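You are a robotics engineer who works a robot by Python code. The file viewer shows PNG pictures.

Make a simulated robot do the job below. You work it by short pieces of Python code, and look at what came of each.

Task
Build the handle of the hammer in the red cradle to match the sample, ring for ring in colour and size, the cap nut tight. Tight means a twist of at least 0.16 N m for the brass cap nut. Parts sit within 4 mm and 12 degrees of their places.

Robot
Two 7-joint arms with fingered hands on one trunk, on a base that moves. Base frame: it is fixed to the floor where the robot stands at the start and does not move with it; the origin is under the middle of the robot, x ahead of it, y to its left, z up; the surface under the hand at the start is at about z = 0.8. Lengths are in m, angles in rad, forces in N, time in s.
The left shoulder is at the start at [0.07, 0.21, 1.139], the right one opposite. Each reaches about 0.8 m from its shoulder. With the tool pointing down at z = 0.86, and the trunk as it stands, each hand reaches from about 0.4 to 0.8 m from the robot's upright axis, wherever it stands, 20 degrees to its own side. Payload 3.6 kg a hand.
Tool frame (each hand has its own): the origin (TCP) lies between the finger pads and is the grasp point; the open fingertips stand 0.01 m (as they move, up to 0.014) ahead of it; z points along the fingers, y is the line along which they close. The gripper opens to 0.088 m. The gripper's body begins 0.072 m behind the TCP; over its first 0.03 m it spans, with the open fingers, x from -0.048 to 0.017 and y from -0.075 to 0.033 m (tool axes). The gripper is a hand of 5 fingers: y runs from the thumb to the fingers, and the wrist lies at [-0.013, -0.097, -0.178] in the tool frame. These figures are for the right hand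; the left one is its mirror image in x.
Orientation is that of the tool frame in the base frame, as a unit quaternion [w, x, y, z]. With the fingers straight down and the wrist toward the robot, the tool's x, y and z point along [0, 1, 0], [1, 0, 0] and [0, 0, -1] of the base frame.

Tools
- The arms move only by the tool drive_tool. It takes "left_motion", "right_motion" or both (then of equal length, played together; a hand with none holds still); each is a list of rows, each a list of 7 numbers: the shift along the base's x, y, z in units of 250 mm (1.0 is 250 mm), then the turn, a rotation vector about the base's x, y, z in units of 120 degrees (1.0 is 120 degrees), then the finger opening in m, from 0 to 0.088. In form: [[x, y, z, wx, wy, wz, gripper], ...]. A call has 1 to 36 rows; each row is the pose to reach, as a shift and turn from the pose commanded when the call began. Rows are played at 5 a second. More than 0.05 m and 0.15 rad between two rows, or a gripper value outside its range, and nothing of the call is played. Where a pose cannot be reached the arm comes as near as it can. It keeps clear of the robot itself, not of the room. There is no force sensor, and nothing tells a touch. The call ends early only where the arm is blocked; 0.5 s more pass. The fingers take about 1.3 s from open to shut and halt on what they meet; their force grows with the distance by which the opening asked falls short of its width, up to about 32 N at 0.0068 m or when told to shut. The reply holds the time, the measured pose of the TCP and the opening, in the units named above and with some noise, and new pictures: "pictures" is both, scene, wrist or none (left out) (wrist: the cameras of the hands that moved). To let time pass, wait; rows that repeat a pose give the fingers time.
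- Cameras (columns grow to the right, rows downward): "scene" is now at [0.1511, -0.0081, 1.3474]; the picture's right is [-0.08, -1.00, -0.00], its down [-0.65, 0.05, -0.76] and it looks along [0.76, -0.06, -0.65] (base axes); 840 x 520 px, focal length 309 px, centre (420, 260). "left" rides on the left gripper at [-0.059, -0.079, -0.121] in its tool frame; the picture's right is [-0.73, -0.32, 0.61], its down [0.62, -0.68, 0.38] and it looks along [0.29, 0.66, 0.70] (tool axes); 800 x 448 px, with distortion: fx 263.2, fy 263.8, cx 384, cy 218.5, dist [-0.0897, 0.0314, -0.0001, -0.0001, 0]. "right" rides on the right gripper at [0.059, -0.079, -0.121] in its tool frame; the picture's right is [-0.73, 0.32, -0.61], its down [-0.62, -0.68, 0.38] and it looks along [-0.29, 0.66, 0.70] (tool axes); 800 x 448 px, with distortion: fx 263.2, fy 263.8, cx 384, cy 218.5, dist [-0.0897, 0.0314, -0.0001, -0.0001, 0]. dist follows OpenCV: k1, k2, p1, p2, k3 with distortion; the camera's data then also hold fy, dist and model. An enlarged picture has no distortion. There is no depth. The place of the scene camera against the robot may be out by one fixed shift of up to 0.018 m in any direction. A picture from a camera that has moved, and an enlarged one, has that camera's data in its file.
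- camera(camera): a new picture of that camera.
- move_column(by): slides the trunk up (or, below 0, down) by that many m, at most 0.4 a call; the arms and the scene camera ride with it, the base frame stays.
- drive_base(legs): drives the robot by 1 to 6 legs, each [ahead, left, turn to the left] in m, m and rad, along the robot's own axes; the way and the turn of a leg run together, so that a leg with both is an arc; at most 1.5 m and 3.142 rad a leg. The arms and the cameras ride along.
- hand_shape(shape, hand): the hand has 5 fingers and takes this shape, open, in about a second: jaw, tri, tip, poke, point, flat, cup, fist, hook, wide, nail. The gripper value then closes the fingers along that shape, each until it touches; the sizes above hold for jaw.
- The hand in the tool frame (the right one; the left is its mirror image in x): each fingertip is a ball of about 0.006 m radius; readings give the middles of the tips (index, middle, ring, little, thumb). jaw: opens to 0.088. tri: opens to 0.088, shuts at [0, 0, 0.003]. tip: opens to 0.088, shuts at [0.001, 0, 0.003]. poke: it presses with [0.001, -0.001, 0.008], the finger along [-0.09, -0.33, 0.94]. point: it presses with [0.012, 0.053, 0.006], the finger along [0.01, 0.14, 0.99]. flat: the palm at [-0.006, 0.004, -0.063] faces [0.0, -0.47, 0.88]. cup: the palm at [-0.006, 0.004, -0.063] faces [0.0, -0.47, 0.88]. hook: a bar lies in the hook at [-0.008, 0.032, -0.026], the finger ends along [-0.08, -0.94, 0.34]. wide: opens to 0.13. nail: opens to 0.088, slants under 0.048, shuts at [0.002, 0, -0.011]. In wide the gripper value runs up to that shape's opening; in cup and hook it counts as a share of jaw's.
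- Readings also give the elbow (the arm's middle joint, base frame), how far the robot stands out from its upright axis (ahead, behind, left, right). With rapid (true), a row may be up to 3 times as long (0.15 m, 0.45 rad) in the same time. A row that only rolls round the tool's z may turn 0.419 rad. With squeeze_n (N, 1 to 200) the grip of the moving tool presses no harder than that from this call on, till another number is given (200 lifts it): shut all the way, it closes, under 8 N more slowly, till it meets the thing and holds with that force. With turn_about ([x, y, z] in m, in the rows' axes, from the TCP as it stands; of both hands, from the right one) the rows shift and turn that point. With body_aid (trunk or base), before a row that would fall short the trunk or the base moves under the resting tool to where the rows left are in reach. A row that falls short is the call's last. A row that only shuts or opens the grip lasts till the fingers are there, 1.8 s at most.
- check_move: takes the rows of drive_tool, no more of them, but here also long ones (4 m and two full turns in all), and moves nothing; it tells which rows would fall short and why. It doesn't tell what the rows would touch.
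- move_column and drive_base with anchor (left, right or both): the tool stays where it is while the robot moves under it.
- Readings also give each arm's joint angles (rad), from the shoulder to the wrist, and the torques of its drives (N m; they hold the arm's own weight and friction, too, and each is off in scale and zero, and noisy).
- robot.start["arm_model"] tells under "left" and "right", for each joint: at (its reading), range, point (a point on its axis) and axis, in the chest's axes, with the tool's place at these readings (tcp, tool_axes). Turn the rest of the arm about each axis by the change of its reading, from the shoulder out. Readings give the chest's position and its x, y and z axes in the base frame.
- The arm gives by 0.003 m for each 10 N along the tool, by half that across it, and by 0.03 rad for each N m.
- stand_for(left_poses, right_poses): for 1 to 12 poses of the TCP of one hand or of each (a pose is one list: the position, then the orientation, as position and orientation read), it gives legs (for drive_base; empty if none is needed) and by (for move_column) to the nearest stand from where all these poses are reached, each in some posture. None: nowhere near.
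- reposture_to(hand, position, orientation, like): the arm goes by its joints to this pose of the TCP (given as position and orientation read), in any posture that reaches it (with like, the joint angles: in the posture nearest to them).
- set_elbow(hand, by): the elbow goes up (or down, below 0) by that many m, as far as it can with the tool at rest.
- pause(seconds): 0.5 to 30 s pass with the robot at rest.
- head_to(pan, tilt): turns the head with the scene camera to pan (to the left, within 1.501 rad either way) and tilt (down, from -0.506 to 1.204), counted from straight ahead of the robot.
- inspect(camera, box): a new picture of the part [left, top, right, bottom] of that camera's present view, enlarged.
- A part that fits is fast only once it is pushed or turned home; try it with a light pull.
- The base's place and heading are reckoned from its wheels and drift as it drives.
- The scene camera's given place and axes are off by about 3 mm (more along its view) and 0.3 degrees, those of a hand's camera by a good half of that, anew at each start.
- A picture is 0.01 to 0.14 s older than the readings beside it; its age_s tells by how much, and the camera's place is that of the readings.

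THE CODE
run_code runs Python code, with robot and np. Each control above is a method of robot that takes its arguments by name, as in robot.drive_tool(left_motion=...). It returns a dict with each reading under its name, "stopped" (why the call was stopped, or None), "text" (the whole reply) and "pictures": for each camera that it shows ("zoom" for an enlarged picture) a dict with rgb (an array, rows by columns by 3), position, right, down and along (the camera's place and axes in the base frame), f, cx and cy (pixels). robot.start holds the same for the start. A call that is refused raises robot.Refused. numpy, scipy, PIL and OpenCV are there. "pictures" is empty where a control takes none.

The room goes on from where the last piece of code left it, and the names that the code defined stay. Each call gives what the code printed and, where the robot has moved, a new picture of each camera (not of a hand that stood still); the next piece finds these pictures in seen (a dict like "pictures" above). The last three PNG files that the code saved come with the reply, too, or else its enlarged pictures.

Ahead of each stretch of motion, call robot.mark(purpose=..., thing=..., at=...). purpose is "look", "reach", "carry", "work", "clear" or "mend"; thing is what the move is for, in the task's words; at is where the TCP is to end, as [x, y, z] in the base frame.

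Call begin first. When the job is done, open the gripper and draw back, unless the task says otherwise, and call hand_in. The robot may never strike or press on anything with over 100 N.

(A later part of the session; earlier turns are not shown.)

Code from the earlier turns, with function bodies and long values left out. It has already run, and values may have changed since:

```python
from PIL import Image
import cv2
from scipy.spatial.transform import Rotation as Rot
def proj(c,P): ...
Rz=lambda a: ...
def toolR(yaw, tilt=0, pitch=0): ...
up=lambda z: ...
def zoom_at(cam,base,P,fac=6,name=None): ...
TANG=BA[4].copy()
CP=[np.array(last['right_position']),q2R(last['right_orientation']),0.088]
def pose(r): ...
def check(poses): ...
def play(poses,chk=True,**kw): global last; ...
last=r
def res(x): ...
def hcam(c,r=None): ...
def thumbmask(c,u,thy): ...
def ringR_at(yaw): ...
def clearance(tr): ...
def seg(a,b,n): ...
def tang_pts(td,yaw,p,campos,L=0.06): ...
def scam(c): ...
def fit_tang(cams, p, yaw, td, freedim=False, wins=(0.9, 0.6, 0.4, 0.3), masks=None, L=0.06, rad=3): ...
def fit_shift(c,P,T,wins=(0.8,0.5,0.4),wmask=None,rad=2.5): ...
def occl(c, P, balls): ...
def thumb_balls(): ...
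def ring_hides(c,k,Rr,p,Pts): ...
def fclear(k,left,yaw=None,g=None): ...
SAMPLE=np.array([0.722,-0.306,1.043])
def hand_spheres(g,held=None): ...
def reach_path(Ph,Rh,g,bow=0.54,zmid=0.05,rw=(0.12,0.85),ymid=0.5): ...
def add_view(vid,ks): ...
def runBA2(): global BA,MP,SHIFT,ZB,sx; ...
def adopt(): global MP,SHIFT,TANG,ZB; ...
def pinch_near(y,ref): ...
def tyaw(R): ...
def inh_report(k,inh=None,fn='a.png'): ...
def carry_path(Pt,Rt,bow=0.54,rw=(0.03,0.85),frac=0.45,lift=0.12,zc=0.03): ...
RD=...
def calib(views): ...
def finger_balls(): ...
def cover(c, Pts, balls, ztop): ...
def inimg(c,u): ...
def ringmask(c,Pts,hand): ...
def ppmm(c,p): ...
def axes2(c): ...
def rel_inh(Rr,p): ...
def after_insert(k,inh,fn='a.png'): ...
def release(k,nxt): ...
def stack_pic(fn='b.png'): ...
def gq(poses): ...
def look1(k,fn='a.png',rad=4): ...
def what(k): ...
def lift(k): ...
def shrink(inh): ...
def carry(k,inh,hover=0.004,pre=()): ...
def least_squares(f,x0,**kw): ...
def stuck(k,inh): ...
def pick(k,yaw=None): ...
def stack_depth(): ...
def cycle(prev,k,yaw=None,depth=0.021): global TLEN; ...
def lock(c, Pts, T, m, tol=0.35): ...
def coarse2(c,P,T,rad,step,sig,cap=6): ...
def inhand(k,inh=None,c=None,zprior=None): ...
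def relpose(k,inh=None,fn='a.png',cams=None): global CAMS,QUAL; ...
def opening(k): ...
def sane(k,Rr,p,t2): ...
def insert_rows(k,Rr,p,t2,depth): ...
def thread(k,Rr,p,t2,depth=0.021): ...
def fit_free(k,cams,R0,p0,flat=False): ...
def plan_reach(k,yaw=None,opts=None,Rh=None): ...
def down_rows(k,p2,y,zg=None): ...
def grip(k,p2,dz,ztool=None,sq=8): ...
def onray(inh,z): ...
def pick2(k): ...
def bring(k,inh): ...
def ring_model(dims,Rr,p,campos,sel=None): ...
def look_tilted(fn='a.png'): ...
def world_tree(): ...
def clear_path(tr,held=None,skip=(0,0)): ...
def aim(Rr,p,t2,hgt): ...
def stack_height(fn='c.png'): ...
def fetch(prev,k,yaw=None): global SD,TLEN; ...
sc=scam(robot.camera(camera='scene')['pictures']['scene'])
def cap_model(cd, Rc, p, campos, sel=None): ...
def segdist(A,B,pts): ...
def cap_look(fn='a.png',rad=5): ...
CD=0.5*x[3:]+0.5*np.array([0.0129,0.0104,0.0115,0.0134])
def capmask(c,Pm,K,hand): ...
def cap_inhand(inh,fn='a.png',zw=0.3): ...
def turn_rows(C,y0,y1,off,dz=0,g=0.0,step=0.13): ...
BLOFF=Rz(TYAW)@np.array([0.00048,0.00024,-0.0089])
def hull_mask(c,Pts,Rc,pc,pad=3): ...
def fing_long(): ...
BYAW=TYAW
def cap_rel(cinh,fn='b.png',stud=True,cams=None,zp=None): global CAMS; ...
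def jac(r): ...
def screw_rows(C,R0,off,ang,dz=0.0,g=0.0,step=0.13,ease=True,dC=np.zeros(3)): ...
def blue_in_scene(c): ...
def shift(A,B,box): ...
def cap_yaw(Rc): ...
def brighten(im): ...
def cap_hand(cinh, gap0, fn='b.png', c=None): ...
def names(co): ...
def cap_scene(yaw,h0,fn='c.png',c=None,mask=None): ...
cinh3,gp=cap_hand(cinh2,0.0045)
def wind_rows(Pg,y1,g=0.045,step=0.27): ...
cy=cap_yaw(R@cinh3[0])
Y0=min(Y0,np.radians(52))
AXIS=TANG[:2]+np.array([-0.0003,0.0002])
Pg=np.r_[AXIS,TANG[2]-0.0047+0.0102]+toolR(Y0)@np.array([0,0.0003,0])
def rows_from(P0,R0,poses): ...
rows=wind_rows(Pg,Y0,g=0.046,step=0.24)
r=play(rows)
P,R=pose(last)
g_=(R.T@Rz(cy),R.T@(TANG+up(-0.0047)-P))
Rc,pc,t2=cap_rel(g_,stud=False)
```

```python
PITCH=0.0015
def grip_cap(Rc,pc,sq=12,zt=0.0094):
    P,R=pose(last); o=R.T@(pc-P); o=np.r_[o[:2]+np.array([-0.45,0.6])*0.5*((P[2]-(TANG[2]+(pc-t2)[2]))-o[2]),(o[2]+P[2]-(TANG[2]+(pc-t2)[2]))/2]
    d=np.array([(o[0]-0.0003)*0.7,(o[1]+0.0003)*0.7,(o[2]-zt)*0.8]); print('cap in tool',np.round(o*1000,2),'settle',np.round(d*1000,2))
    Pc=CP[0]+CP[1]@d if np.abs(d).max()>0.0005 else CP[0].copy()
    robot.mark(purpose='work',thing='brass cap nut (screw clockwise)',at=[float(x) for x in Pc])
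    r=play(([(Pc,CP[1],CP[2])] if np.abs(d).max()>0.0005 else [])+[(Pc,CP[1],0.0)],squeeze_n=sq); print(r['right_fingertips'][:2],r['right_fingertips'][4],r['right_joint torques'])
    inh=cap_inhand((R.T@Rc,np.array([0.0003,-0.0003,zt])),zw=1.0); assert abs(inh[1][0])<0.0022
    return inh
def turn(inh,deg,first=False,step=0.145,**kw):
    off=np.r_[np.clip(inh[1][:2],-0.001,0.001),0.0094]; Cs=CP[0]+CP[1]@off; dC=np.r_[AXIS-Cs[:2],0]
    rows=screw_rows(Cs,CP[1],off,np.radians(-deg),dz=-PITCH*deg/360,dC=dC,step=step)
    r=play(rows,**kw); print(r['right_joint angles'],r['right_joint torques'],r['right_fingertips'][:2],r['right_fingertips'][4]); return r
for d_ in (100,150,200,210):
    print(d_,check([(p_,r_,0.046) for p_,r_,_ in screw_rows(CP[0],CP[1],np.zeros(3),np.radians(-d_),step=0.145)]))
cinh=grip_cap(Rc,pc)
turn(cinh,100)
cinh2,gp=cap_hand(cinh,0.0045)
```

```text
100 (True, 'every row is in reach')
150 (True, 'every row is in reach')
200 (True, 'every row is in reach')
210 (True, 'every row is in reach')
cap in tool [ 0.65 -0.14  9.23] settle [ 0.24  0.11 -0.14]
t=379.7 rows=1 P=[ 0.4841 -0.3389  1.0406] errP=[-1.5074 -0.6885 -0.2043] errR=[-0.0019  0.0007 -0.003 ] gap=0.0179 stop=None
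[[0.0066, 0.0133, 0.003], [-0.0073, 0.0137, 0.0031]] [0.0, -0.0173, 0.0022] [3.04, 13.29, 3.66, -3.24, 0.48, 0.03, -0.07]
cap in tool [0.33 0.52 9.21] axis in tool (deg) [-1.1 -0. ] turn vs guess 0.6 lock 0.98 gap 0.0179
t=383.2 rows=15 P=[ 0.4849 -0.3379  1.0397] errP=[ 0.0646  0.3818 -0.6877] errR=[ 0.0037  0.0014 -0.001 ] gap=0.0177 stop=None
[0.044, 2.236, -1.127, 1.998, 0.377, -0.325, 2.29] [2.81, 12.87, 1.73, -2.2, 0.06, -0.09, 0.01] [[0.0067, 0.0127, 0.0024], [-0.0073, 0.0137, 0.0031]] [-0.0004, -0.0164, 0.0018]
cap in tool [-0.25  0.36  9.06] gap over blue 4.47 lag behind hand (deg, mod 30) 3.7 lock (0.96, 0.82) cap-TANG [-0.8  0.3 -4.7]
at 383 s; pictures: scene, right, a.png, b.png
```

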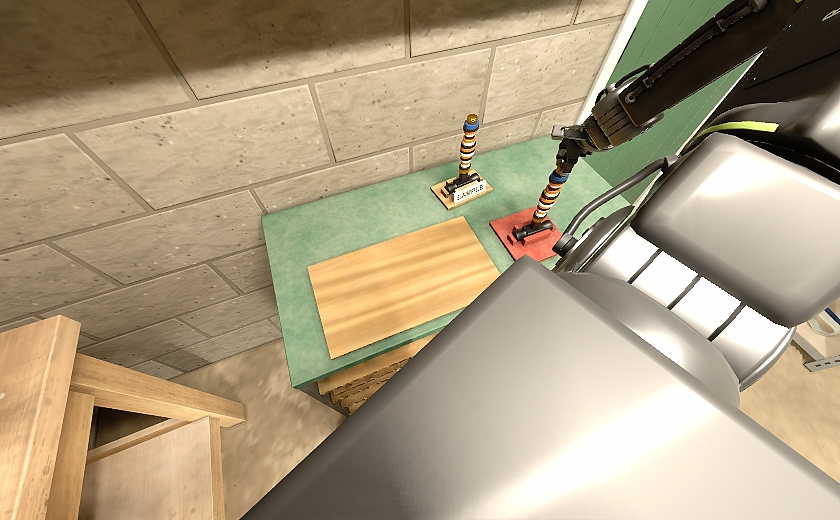

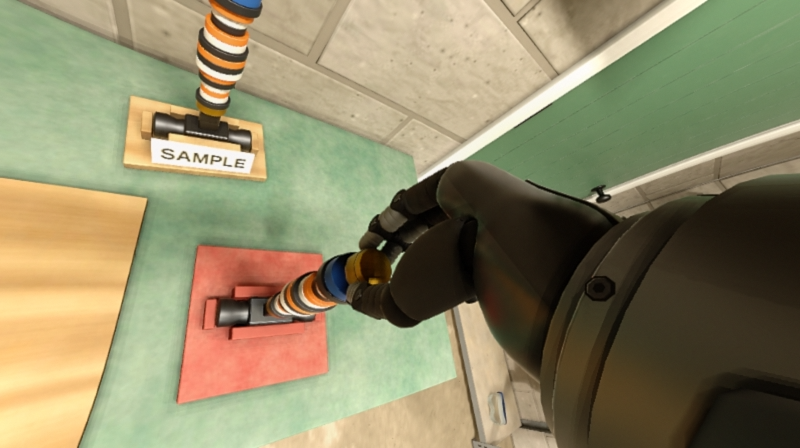

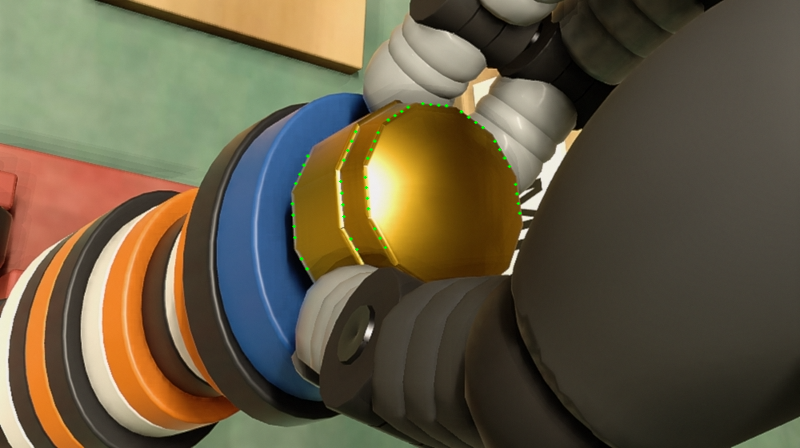

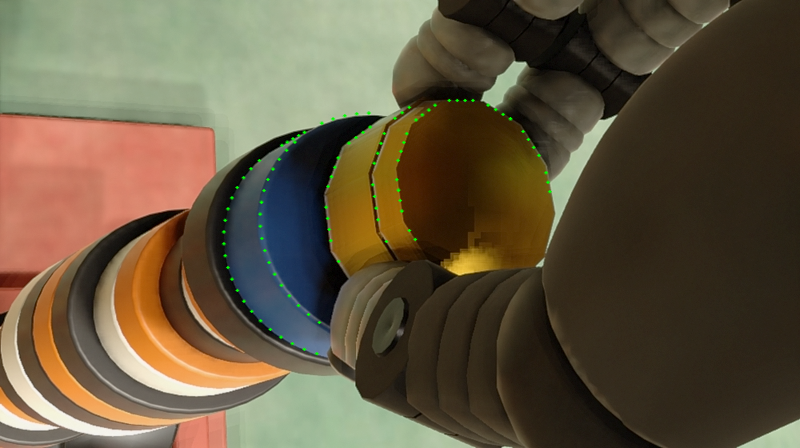

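```python
def windback(inh,h,ymax=53):
    P,R=pose(last); cy=cap_yaw(R@inh[0]); y=(cy+np.radians(15-28))%np.radians(30)+np.radians(28); print('flats at',round(np.degrees(y),1)); y=min(y,np.radians(ymax))
    Pg=np.r_[AXIS,TANG[2]+h+0.0098]+toolR(y)@np.array([0,0.0003,0])
    rows=wind_rows(Pg,y,g=0.046,step=0.24)
    robot.mark(purpose='work',thing='brass cap nut (wind back to regrip)',at=[float(x) for x in Pg])
    r=play(rows); print(r['right_joint angles'],r['right_joint torques'])
    P,R=pose(last); g_=(R.T@Rz(cy),R.T@(TANG+up(h)-P))
    Rc,pc,t2=cap_rel(g_,stud=False,fn='c.png'); print('cap yaw',round(np.degrees(cap_yaw(Rc)),1),'gap',round(((pc-t2)[2]-BLOFF[2])*1000,2)); return Rc,pc,t2
turn(cinh2,105)
cinh3,gp=cap_hand(cinh2,0.004)
assert abs(cinh3[1][0])<0.003
Rc,pc,t2=windback(cinh3,-0.0048)
```

```text
t=386.8 rows=15 P=[ 0.485  -0.3384  1.0399] errP=[-0.8588  0.1013 -0.0502] errR=[ 0.0021  0.0034 -0.0015] gap=0.018 stop=None
[-0.576, 2.208, -0.463, 1.538, 2.037, -1.201, 2.609] [9.8, 11.29, 1.71, -2.98, 0.1, -0.03, -0.05] [[0.0074, 0.0132, 0.0026], [-0.0073, 0.0137, 0.0031]] [0.0, -0.0162, 0.0021]
cap in tool [-0.04  0.78  8.87] gap over blue 3.99 lag behind hand (deg, mod 30) -0.2 lock (0.96, 0.92) cap-TANG [-1.5 -0.1 -4.3]
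flats at 34.0
t=391.6 rows=16 P=[ 0.486  -0.3391  1.0409] errP=[ 0.3287 -0.82    0.5957] errR=[-0.0027 -0.0008 -0.0014] gap=0.0458 stop=None
[0.679, 1.977, -1.422, 1.445, -0.269, 0.845, 1.471] [1.23, 11.49, 3.88, -3.04, 0.36, 0.28, -0.06]
cap underside - stud top (x,y,z) [-0.22  0.54 -4.19] tilt deg [0.4 0.2] in tool [ 1.75 -0.72  8.28] turn in hand 0.2 lock [0.94, 0.96, 0, 0.94, 0.81, 0] tang-map [-1.1  0.   1.5] scene shift [-1.8  1. ] blue yaw 75.7
cap yaw -10.7 gap 4.71
at 392 s; pictures: scene, right, b.png, c.png
```

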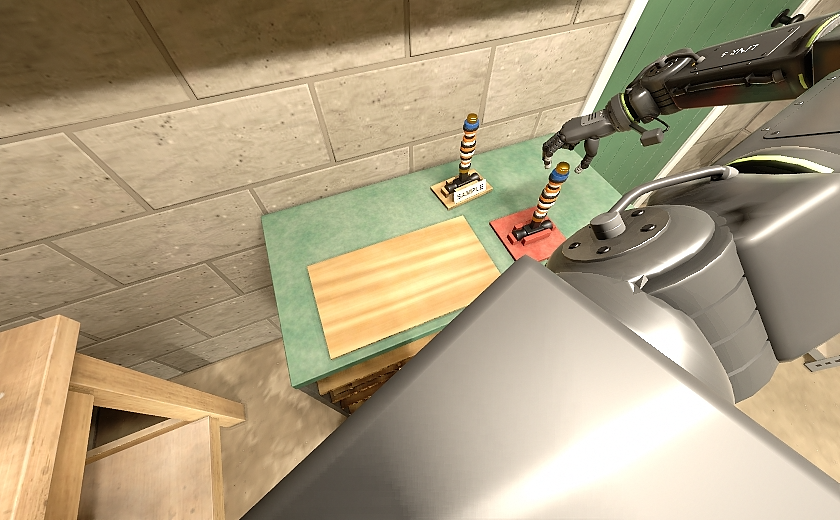

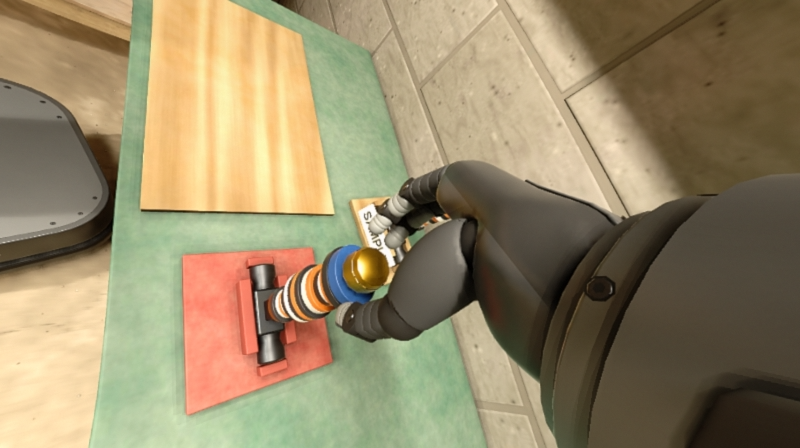

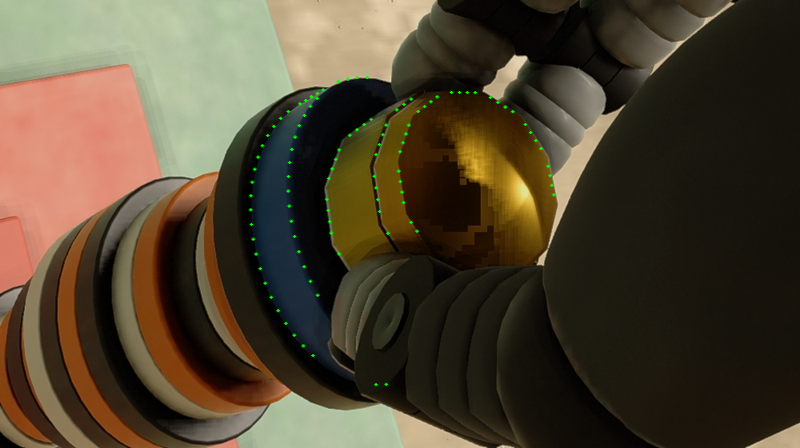

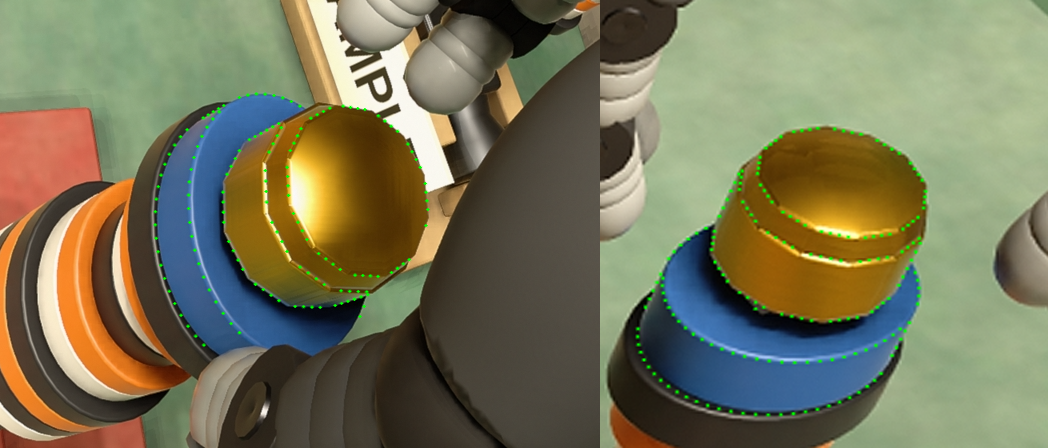

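```python
PITCH=0.0011
HIST=[]
def gap_fit(cams,yaw,h0):
    # level cap on the stud's axis; only its height is free. One value for each camera.
    out=[]
    for c in cams:
        hand=c is cams[0]; ppm=ppmm(c,TANG); thy=last['right_fingertips'][4][1]
        occl=lambda Pts:inimg(c,proj(c,Pts))*cover(c,Pts,fing_long(),0)*(thumbmask(c,proj(c,Pts),thy) if hand else cover(c,Pts,thumb_balls(),0))
        pc0=TANG+np.array([-0.00022,0.0005,h0])
        Pb,Tb,sel,kb=ring_model(RD['BL'],Rz(BYAW+0.01),TANG+BLOFF,c['position']); mb=(kb!=3)*occl(Pb)*hull_mask(c,Pb,Rz(yaw),pc0,12); db,eb=fit_shift(c,Pb,Tb,wmask=mb,rad=4,wins=(0.8,0.5,0.4,0.4))
        Pm,T,sel,K=cap_model(CD,Rz(yaw),pc0+db,c['position']); m=occl(Pm-db)*np.array([1,0.3,0.3,1,1])[K]; dc,ec=fit_shift(c,Pm,T,wmask=m,rad=1.5,wins=(0.8,0.5,0.4,0.4))
        u=proj(c,pc0+db+dc)[0]; zs=np.arange(-0.005,0.005,0.00002); uu=proj(c,pc0+db+np.outer(zs,[0,0,1])); i=np.linalg.norm(uu-u,axis=1).argmin()
        out.append(round((h0+zs[i]-BLOFF[2])*1000,2))
    return out
TURNED=406
HIST.append((TURNED,CAMS,gap_fit(CAMS,cap_yaw(Rc),-0.0043))); print(HIST[-1][2])
cinh=grip_cap(Rc,pc)
turn(cinh,195)
cinh3,gp=cap_hand(cinh,0.0036)
assert abs(cinh3[1][0])<0.003
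Rc,pc,t2=windback(cinh3,-0.0051,ymax=54); TURNED+=191
HIST.append((TURNED,CAMS,gap_fit(CAMS,cap_yaw(Rc),-0.0049))); print([(a,c_) for a,b,c_ in HIST])
```

```text
[np.float64(4.72), np.float64(4.52)]
cap in tool [ 1.42 -0.27  9.03] settle [ 0.78  0.02 -0.29]
t=393.5 rows=2 P=[ 0.4866 -0.3361  1.0409] errP=[1.3502 1.5223 0.3034] errR=[-0.0018  0.0009 -0.0014] gap=0.0187 stop=None
[[0.0066, 0.0122, 0.0034], [-0.0077, 0.0123, 0.0037]] [0.0006, -0.0195, 0.0022] [1.91, 12.23, 3.37, -3.17, 0.34, 0.11, -0.06]
cap in tool [ 0.46 -1.12  9.14] axis in tool (deg) [-1.   0.4] turn vs guess 1.0 lock 0.96 gap 0.0187
t=399.4 rows=26 P=[ 0.4845 -0.3389  1.04  ] errP=[ 0.1741 -0.5652 -0.0007] errR=[ 0.0012  0.0016 -0.0011] gap=0.0176 stop=None
[-0.649, 2.243, -0.475, 1.471, 2.201, -1.206, 2.616] [10.0, 10.79, 1.38, -4.33, 0.04, -0.54, -0.06] [[0.0082, 0.0124, 0.0028], [-0.0078, 0.0133, 0.0027]] [0.0003, -0.0167, 0.0029]
cap in tool [ 0.03 -0.66  9.1 ] gap over blue 3.27 lag behind hand (deg, mod 30) 4.0 lock (0.98, 0.8) cap-TANG [-0.6 -0.1 -4.4]
flats at 54.3
t=404.6 rows=18 P=[ 0.4852 -0.3369  1.0407] errP=[-0.3991  1.3052  0.6957] errR=[-0.0025 -0.0013 -0.    ] gap=0.0455 stop=None
[0.71, 1.868, -1.372, 1.271, -0.391, 1.141, 1.272] [1.93, 11.51, 3.87, -2.89, 0.44, 0.4, 0.01]
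cap underside - stud top (x,y,z) [-0.23  0.58 -4.92] tilt deg [0.4 0.3] in tool [ 1.21 -1.23  8.71] turn in hand -0.1 lock [0.92, 0.68, 0, 0.95, 0.81, 0] tang-map [-2.   0.9  1.6] scene shift [-2.1  0. ] blue yaw 76.7
cap yaw 159.2 gap 3.98
[(406, [np.float64(4.72), np.float64(4.52)]), (597, [np.float64(4.26), np.float64(4.0)])]
at 405 s; pictures: scene, right, a.png, b.png, c.png
```

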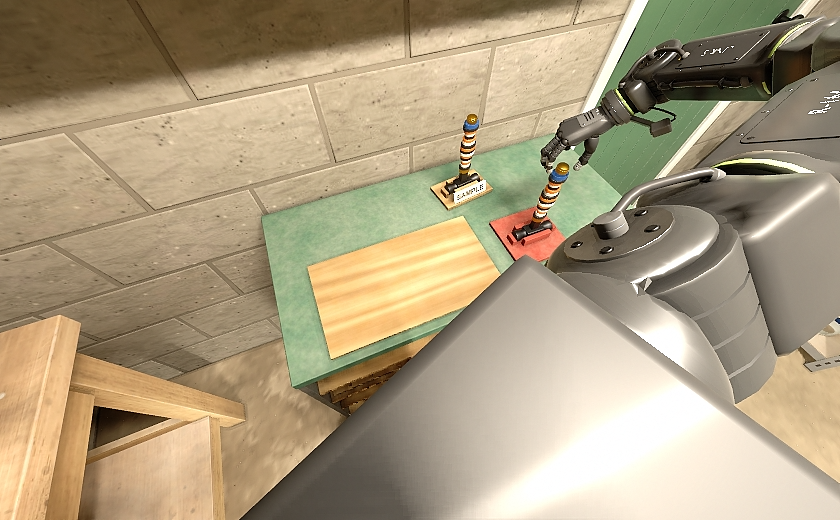

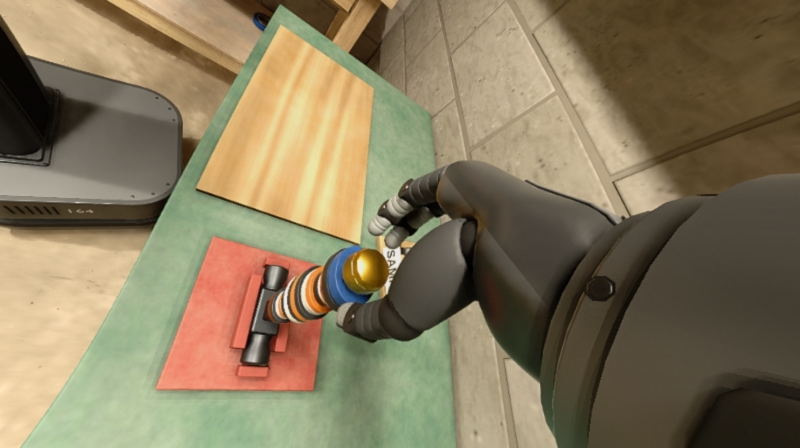

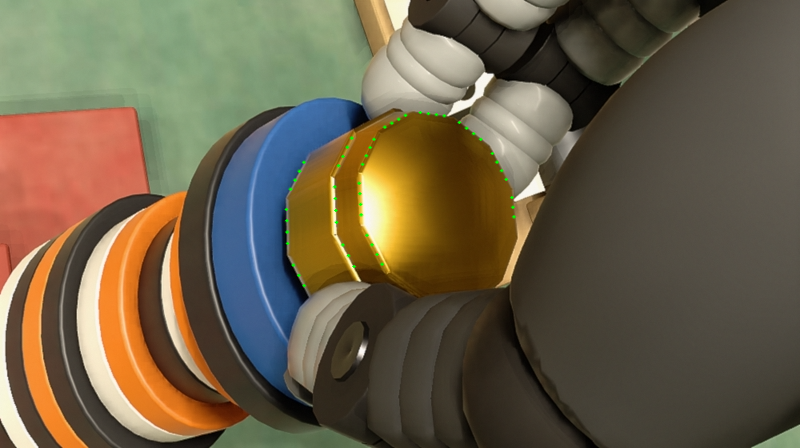

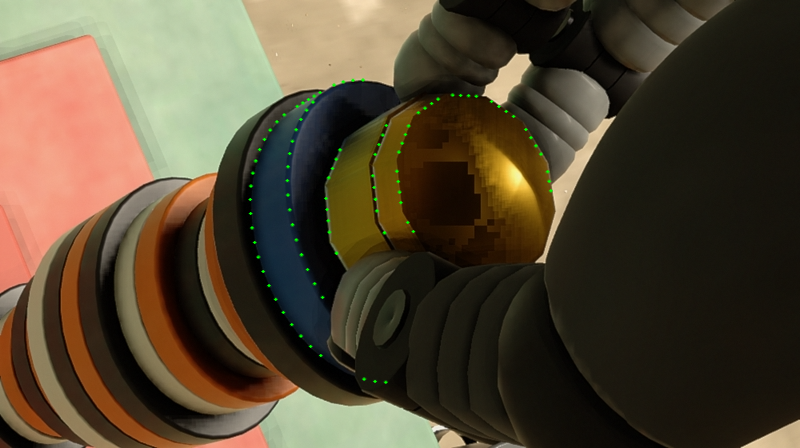

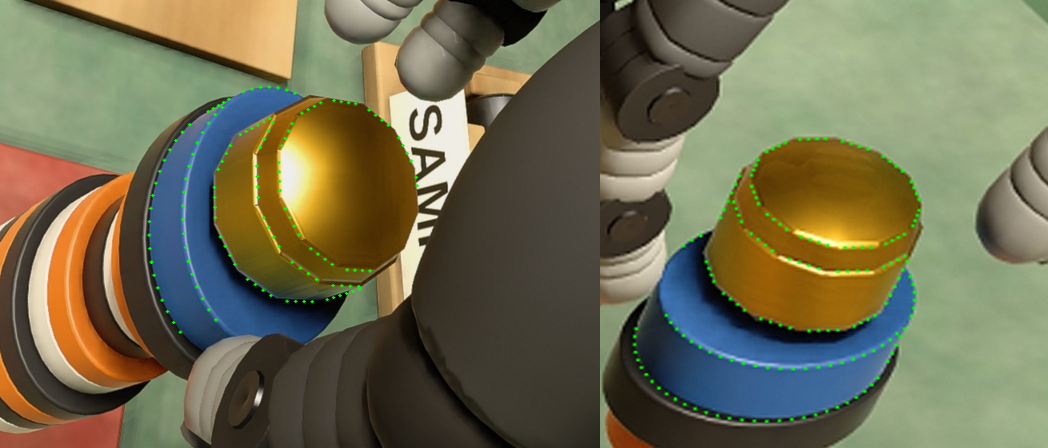

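```python
PITCH=0.001
def stroke(sq=12):
    global Rc,pc,t2,TURNED,GAP
    inh=grip_cap(Rc,pc,sq); deg=min(214,np.degrees(tyaw(CP[1]))+160)
    turn(inh,deg,step=0.148)
    inh3,gp=cap_hand(inh,GAP-deg/360*PITCH-0.0003)
    assert abs(inh3[1][0])<0.003
    h=GAP-(deg-4)/360*PITCH+BLOFF[2]
    Rc,pc,t2=windback(inh3,h,ymax=54); TURNED+=round(deg-4)
    HIST.append((TURNED,CAMS,gap_fit(CAMS,cap_yaw(Rc),h))); g=np.mean(HIST[-1][2]+[((pc-t2)[2]-BLOFF[2])*1000])/1000
    print('==> turned',TURNED,'gap',HIST[-1][2],'mean',round(g*1000,2),'sank',round((GAP-g)*1000,2)); sank=GAP-g; GAP=g
    return sank
GAP=0.0041
for i in range(3):
    s_=stroke()
    if s_<0.00025: print('less than expected'); break
```

```text
cap in tool [ 0.84 -0.75  9.51] settle [ 0.38 -0.31  0.09]
t=406.4 rows=1 P=[ 0.4855 -0.3371  1.0406] errP=[-0.0991  1.1052  0.5957] errR=[-0.0006 -0.0019 -0.0019] gap=0.0178 stop=None
[[0.0086, 0.0135, 0.0041], [-0.0075, 0.0145, 0.0026]] [0.0004, -0.0175, 0.0024] [2.63, 11.81, 3.81, -2.55, 0.44, 0.26, -0.02]
cap in tool [ 1.52 -0.9   9.19] axis in tool (deg) [-1.   0.6] turn vs guess -0.8 lock 1.0 gap 0.0178
t=413.3 rows=28 P=[ 0.4848 -0.3382  1.0387] errP=[ 0.5618 -0.3852 -0.7099] errR=[ 0.0051  0.0038 -0.0009] gap=0.0178 stop=None
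[-0.66, 2.25, -0.476, 1.478, 2.201, -1.192, 2.608] [10.96, 11.98, 0.42, -4.69, -0.5, -0.66, 0.04] [[0.0071, 0.0138, 0.0027], [-0.0075, 0.014, 0.0031]] [0.0005, -0.0172, 0.0019]
cap in tool [ 1.64 -0.51  9.07] gap over blue 2.67 lag behind hand (deg, mod 30) 3.4 lock (0.98, 0.84) cap-TANG [ 0.1 -0.9 -5.7]
flats at 52.7
t=419.2 rows=18 P=[ 0.4855 -0.3383  1.0405] errP=[-0.1044 -0.0908  0.779 ] errR=[0.0006 0.0019 0.0014] gap=0.0463 stop=None
[0.66, 1.876, -1.346, 1.274, -0.358, 1.127, 1.271] [1.99, 12.08, 3.54, -3.04, 0.51, 0.37, -0.05]
cap underside - stud top (x,y,z) [-0.28  0.47 -5.25] tilt deg [0.5 0.4] in tool [ 1.3  -0.46  8.86] turn in hand -0.2 lock [0.93, 0.91, 0, 0.95, 0.76, 0] tang-map [-1.3  0.3  1.6] scene shift [-2.   0.8] blue yaw 75.5
cap yaw -52.5 gap 3.65
==> turned 807 gap [np.float64(3.74), np.float64(3.2)] mean 3.53 sank 0.57
cap in tool [0.94 0.01 9.65] settle [0.45 0.22 0.2 ]
t=421.2 rows=1 P=[ 0.4856 -0.3379  1.0401] errP=[-0.0044  0.3092  0.379 ] errR=[0.0025 0.0013 0.0014] gap=0.017 stop=None
[[0.0078, 0.0143, 0.0043], [-0.0082, 0.013, 0.003]] [0.0003, -0.0173, 0.0015] [2.55, 12.81, 3.5, -3.29, 0.4, 0.46, -0.03]
cap in tool [ 1.25 -0.5   8.9 ] axis in tool (deg) [-0.6  0.5] turn vs guess 0.2 lock 0.93 gap 0.017
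t=427.4 rows=28 P=[ 0.4834 -0.3378  1.0395] errP=[-1.2147 -0.1222  0.3699] errR=[-0.0033  0.0023 -0.0037] gap=0.0149 stop=None
[-0.651, 2.238, -0.464, 1.484, 2.176, -1.203, 2.628] [9.56, 11.23, 1.19, -4.37, 0.05, -0.1, -0.04] [[0.0078, 0.0143, 0.0043], [-0.0082, 0.013, 0.003]] [-0.0004, -0.0172, 0.0032]
cap in tool [ 2.21 -0.41  8.81] gap over blue 2.03 lag behind hand (deg, mod 30) 5.2 lock (0.95, 0.77) cap-TANG [-1.2 -1.1 -4.6]
flats at 55.0
t=432.6 rows=18 P=[ 0.4868 -0.338   1.0386] errP=[ 1.2009  0.2052 -0.5551] errR=[-0.0007  0.0044 -0.0019] gap=0.0463 stop=None
[0.707, 1.862, -1.372, 1.265, -0.391, 1.141, 1.274] [2.5, 12.43, 3.49, -2.32, 0.54, 0.3, -0.06]
cap underside - stud top (x,y,z) [-0.21  0.52 -6.1 ] tilt deg [0.6 0.5] in tool [ 1.16 -0.76  8.62] turn in hand 1.0 lock [0.94, 0.87, 0, 0.96, 0.75, 0] tang-map [-0.1  0.2  0.8] scene shift [-0.6  0.7] blue yaw 75.9
cap yaw 100.9 gap 2.8
==> turned 1016 gap [np.float64(2.91), np.float64(2.91)] mean 2.87 sank 0.66
cap in tool [ 0.98 -0.53  9.01] settle [ 0.48 -0.16 -0.32]
t=434.7 rows=1 P=[ 0.4873 -0.3382  1.0385] errP=[ 1.7009  0.0052 -0.6551] errR=[-0.0013  0.0025 -0.0019] gap=0.0152 stop=None
[[0.0076, 0.0127, 0.0032], [-0.0078, 0.0129, 0.0029]] [-0.0004, -0.0171, 0.0035] [3.08, 12.32, 4.08, -2.64, 0.69, 0.29, -0.05]
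cap in tool [ 1.34 -0.57  8.71] axis in tool (deg) [-0.6  0.6] turn vs guess -1.3 lock 0.92 gap 0.0152
t=440.9 rows=28 P=[ 0.4838 -0.3379  1.0374] errP=[-0.7425 -0.1959 -1.1607] errR=[ 0.0023  0.0033 -0.0009] gap=0.0161 stop=None
[-0.665, 2.244, -0.468, 1.475, 2.196, -1.196, 2.613] [9.33, 10.48, 1.2, -3.38, 0.37, -0.19, -0.11] [[0.0068, 0.0135, 0.0023], [-0.0089, 0.0146, 0.0031]] [-0.0001, -0.0167, 0.0032]
cap in tool [0.17 0.07 8.7 ] gap over blue 1.68 lag behind hand (deg, mod 30) 8.0 lock (0.95, 0.76) cap-TANG [-2.   0.6 -6.6]
flats at 28.6
t=446.0 rows=16 P=[ 0.4853 -0.3388  1.0381] errP=[-0.386  -0.4959 -0.3952] errR=[-0.0045  0.0003  0.0003] gap=0.0459 stop=None
[0.716, 1.998, -1.459, 1.494, -0.279, 0.764, 1.546] [0.75, 10.92, 3.92, -2.96, 0.44, 0.28, -0.03]
cap underside - stud top (x,y,z) [-0.25  0.53 -6.37] tilt deg [0.6 0.3] in tool [0.61 0.06 8.59] turn in hand -1.6 lock [0.9, 0.97, 0, 0.98, 0.81, 0] tang-map [-0.4 -0.1  0.6] scene shift [-1.3  0.8] blue yaw 75.0
cap yaw -108.0 gap 2.53
==> turned 1226 gap [np.float64(2.31), np.float64(2.43)] mean 2.42 sank 0.45
at 446 s; pictures: scene, right, a.png, b.png, c.png
```

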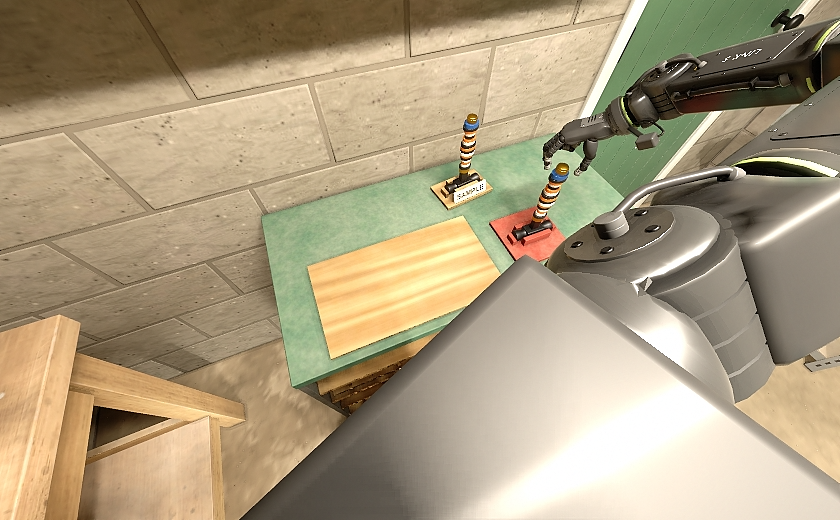

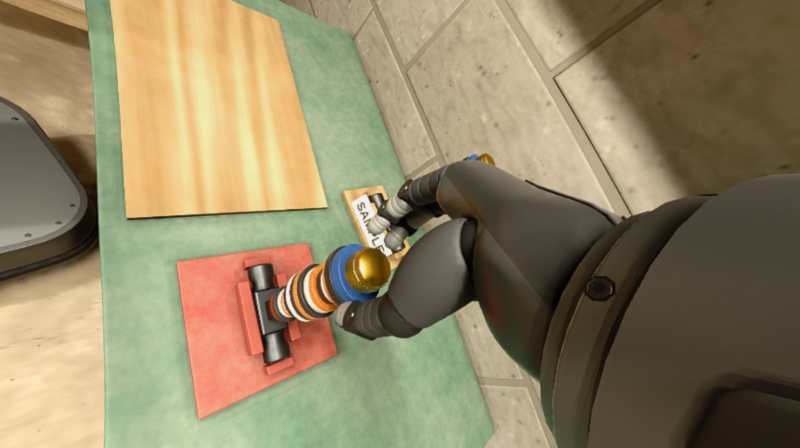

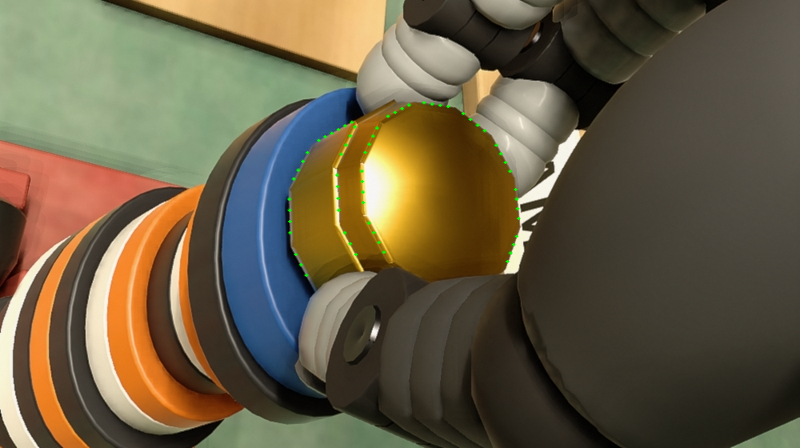

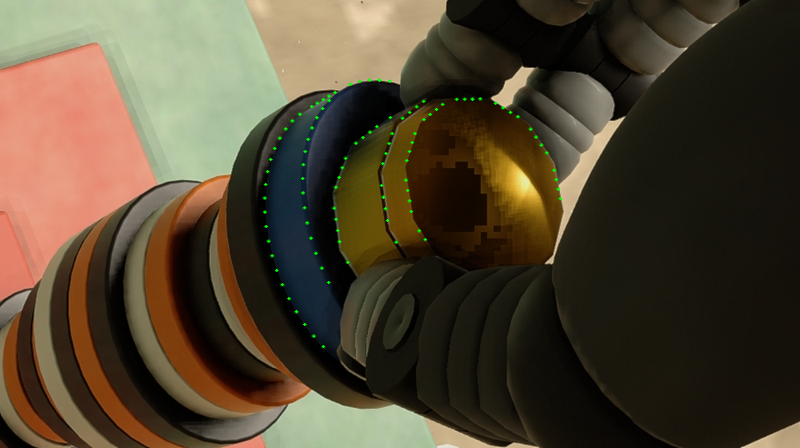

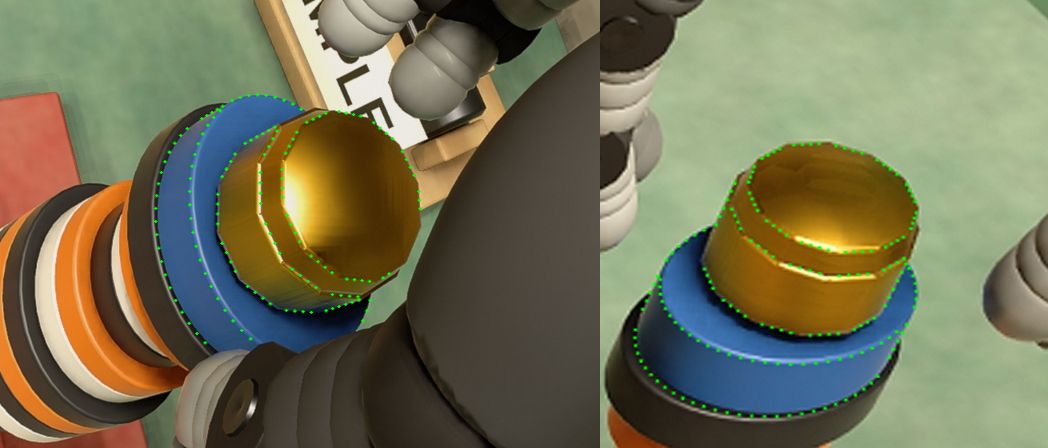

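```python
ZT=0.0106
grip_cap.__defaults__=(12,ZT)
def windback(inh,h,ymax=54):
    P,R=pose(last); cy=cap_yaw(R@inh[0]); y=(cy+np.radians(15-30))%np.radians(30)+np.radians(30); print('flats at',round(np.degrees(y),1)); y=min(y,np.radians(ymax))
    Pg=np.r_[AXIS,TANG[2]+h+ZT+0.0004]+toolR(y)@np.array([0.0004,0.0002,0])
    rows=wind_rows(Pg,y,g=0.046,step=0.24)
    robot.mark(purpose='work',thing='brass cap nut (wind back to regrip)',at=[float(x) for x in Pg])
    r=play(rows); print(r['right_joint angles'],r['right_joint torques'])
    P,R=pose(last); g_=(R.T@Rz(cy),R.T@(TANG+up(h)-P))
    Rc,pc,t2=cap_rel(g_,stud=False,fn='c.png'); print('cap yaw',round(np.degrees(cap_yaw(Rc)),1),'gap',round(((pc-t2)[2]-BLOFF[2])*1000,2)); return Rc,pc,t2
for i in range(2):
    s_=stroke()
    if s_<0.00025: print('less than expected'); break
```

```text
cap in tool [0.48 0.24 8.88] settle [ 0.13  0.37 -1.38]
t=448.2 rows=2 P=[ 0.486  -0.3374  1.0375] errP=[ 0.0465  0.6122 -2.3721] errR=[-0.0034  0.002  -0.0042] gap=0.0159 stop=None
[[0.008, 0.0124, 0.0042], [-0.0069, 0.0135, 0.0034]] [0.0019, -0.0179, 0.0014] [1.47, 12.09, 4.0, -3.0, 0.47, 0.11, -0.05]
cap in tool [ 0.27 -0.47  9.89] axis in tool (deg) [-0.8  0.5] turn vs guess 1.8 lock 0.95 gap 0.0159
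t=453.8 rows=25 P=[ 0.4849 -0.3394  1.0386] errP=[ 0.0143 -1.0428 -0.7481] errR=[0.0039 0.0021 0.0036] gap=0.014 stop=None
[-0.648, 2.239, -0.473, 1.478, 2.183, -1.201, 2.613] [9.58, 11.48, 0.99, -4.31, 0.02, -0.57, -0.08] [[0.008, 0.0124, 0.0042], [-0.009, 0.0147, 0.0039]] [0.001, -0.0174, 0.0026]
cap in tool [-0.14 -0.19  9.85] gap over blue 1.18 lag behind hand (deg, mod 30) 6.3 lock (0.96, 0.77) cap-TANG [-0.7 -0.5 -6.5]
flats at 56.7
t=459.0 rows=18 P=[ 0.4859 -0.3378  1.0395] errP=[0.6833 0.251  0.1865] errR=[ 0.  0. -0.] gap=0.0466 stop=None
[0.719, 1.862, -1.377, 1.265, -0.398, 1.143, 1.276] [1.99, 11.38, 3.85, -2.87, 0.44, 0.39, -0.03]
cap underside - stud top (x,y,z) [-0.17  0.53 -7.35] tilt deg [0.4 0.4] in tool [ 1.02 -1.16 10.51] turn in hand -1.2 lock [0.96, 0.7, 0, 0.94, 0.74, 0] tang-map [-1.2 -0.   1. ] scene shift [-1.6  0.3] blue yaw 75.6
cap yaw 70.5 gap 1.55
==> turned 1411 gap [np.float64(2.03), np.float64(1.83)] mean 1.8 sank 0.62
cap in tool [ 0.79 -0.85 11.03] settle [ 0.34 -0.39  0.34]
t=460.9 rows=1 P=[ 0.4867 -0.3385  1.0391] errP=[ 1.4833 -0.449  -0.2135] errR=[ 0.0025  0.0013 -0.    ] gap=0.0202 stop=None
[[0.0072, 0.0157, 0.0029], [-0.0071, 0.014, 0.0037]] [-0.0003, -0.0171, 0.002] [2.52, 12.32, 3.95, -2.05, 0.54, 0.32, 0.03]
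cap in tool [ 1.51 -0.7  10.16] axis in tool (deg) [-0.3  0.8] turn vs guess -1.3 lock 0.95 gap 0.0202
t=467.1 rows=28 P=[ 0.4823 -0.3365  1.0399] errP=[-2.1218  1.248   1.1809] errR=[ 0.0011  0.0016 -0.0064] gap=0.0 stop=None
[-0.639, 2.244, -0.478, 1.491, 2.187, -1.203, 2.623] [9.47, 11.15, 2.04, -3.93, 0.2, 0.23, -0.06] [[0.006, 0.004, 0.0019], [-0.0052, 0.0026, 0.003]] [0.0021, 0.0016, 0.0]
cap in tool [-0.44  0.25 10.21] gap over blue 1.66 lag behind hand (deg, mod 30) 9.7 lock (0.44, 0.35) cap-TANG [-3.8  2.5 -5.6]
flats at 59.5
t=472.0 rows=18 P=[ 0.4861 -0.3366  1.0385] errP=[ 0.8833  1.451  -0.1253] errR=[-0.0012 -0.0038 -0.0044] gap=0.0464 stop=None
[0.707, 1.869, -1.374, 1.274, -0.386, 1.134, 1.271] [1.87, 11.58, 3.91, -2.88, 0.42, 0.41, -0.06]
cap underside - stud top (x,y,z) [-0.03  0.84 -7.38] tilt deg [0.1 0.5] in tool [-0.07 -1.4   9.38] turn in hand 10.5 lock [0.96, 0.81, 0, 0.92, 0.85, 0] tang-map [-0.3  0.   1.2] scene shift [-0.4  0.2] blue yaw 76.9
cap yaw -125.0 gap 1.52
==> turned 1621 gap [np.float64(2.04), np.float64(1.46)] mean 1.67 sank 0.13
less than expected
at 472 s; pictures: scene, right, a.png, b.png, c.png
```

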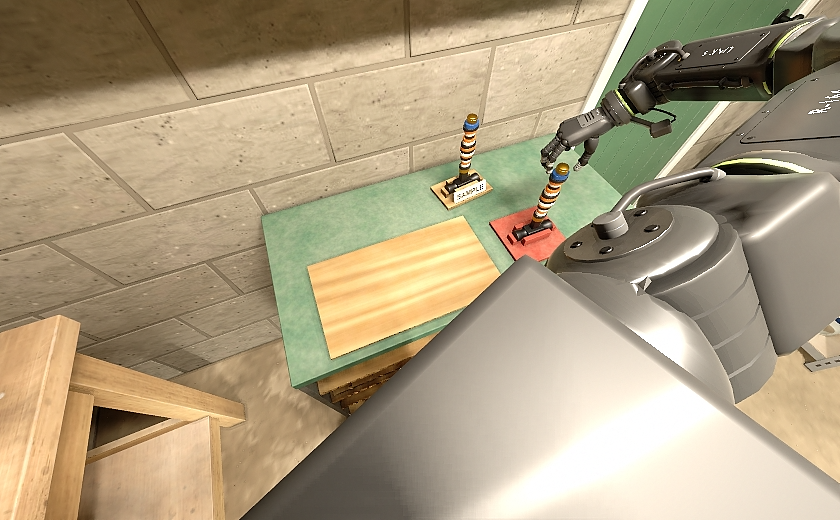

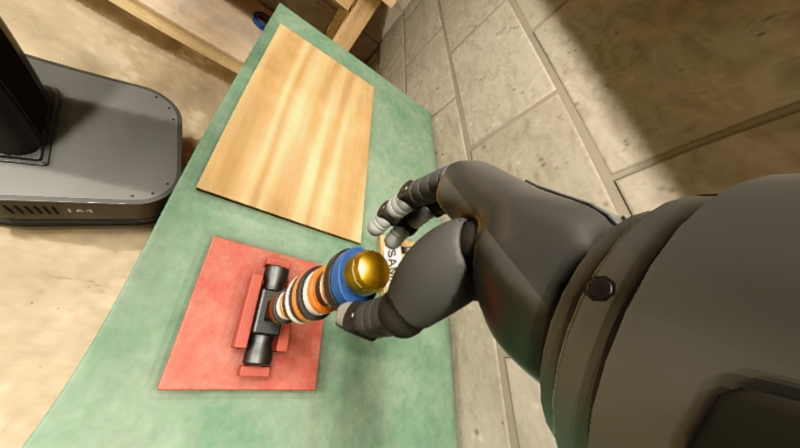

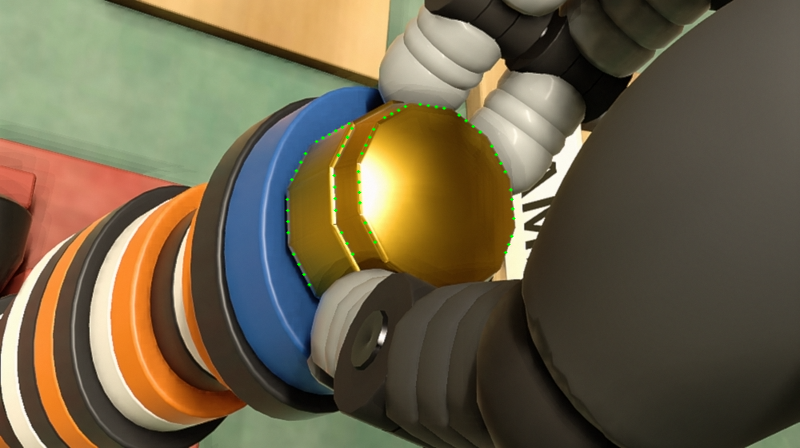

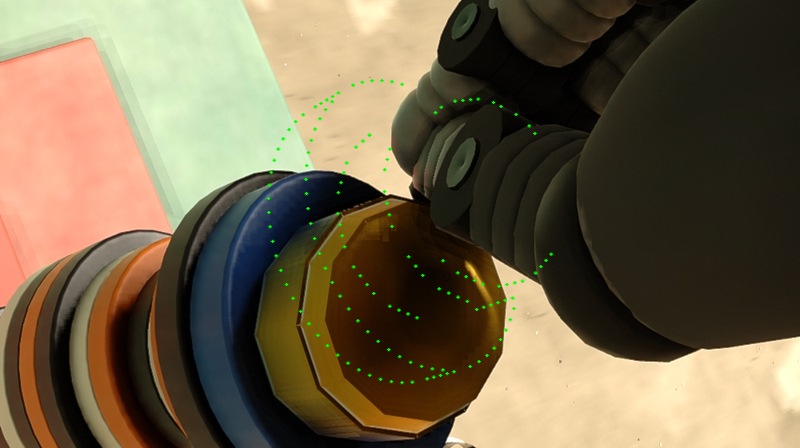

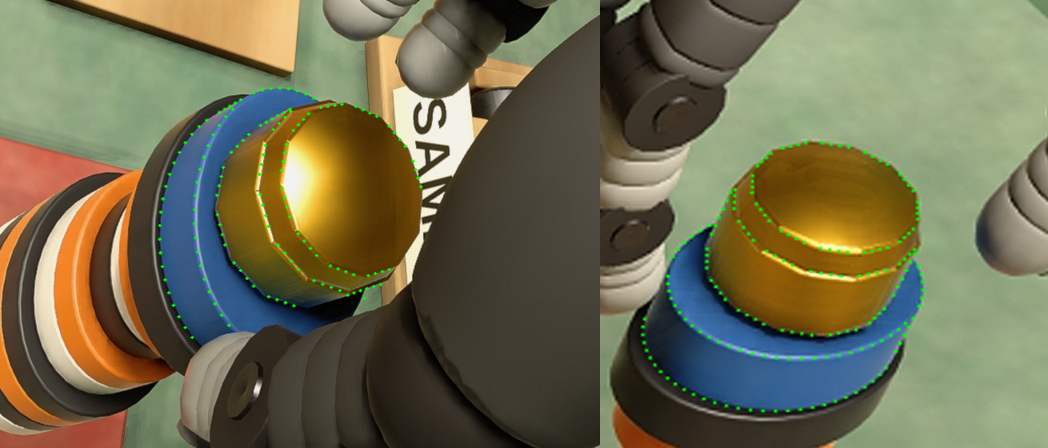

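```python
s1=scam(robot.camera(camera='scene')['pictures']['scene'])
B=cv2.cvtColor(s1['rgb'],cv2.COLOR_RGB2GRAY).astype(np.float32); A=cv2.cvtColor(sc['rgb'],cv2.COLOR_RGB2GRAY).astype(np.float32)
for nm,box in (('sample label',(440,170,495,205)),('sample top',(455,112,490,150)),('head',(505,220,555,245)),('handle mid',(532,196,560,220)),('handle top',(538,183,560,200)),('plate corner',(486,212,510,235)),('board',(300,255,330,290))): print(nm,shift(A,B,box))
zs_=scam(zoom_at('scene',s1,TANG-up(0.11),4.5)); 
hc=hcam(robot.camera(camera='right')['pictures']['right']); zh=hcam(zoom_at('right',hc,TANG-up(0.13),3.2))
Image.fromarray(np.hstack([zh['rgb'][:,60:740],zs_['rgb'][36:484,180:640]])).save('a.png')
z1=scam(zoom_at('scene',s1,TANG-up(0.01),14)); z2=scam(zoom_at('scene',s1,SAMPLE-up(0.015),14))
Image.fromarray(np.hstack([z1['rgb'][:,170:670],z2['rgb'][:,170:670]])).save('b.png')
z3=hcam(zoom_at('right',hc,TANG-up(0.008),7,'c'))
```

```text
sample label (array([ 0.02, -0.06], dtype=float32), 0.987)
sample top (array([ 0.11, -0.08], dtype=float32), 0.986)
head (array([ 0.17, -0.12], dtype=float32), 0.979)
handle mid (array([ 0.25, -0.29], dtype=float32), 0.929)
handle top (array([-0.  , -0.32], dtype=float32), 0.845)
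plate corner (array([ 0.12, -0.07], dtype=float32), 0.886)
board (array([-0.05,  0.03], dtype=float32), 0.994)
at 472 s; pictures: a.png, b.png, c.png
```

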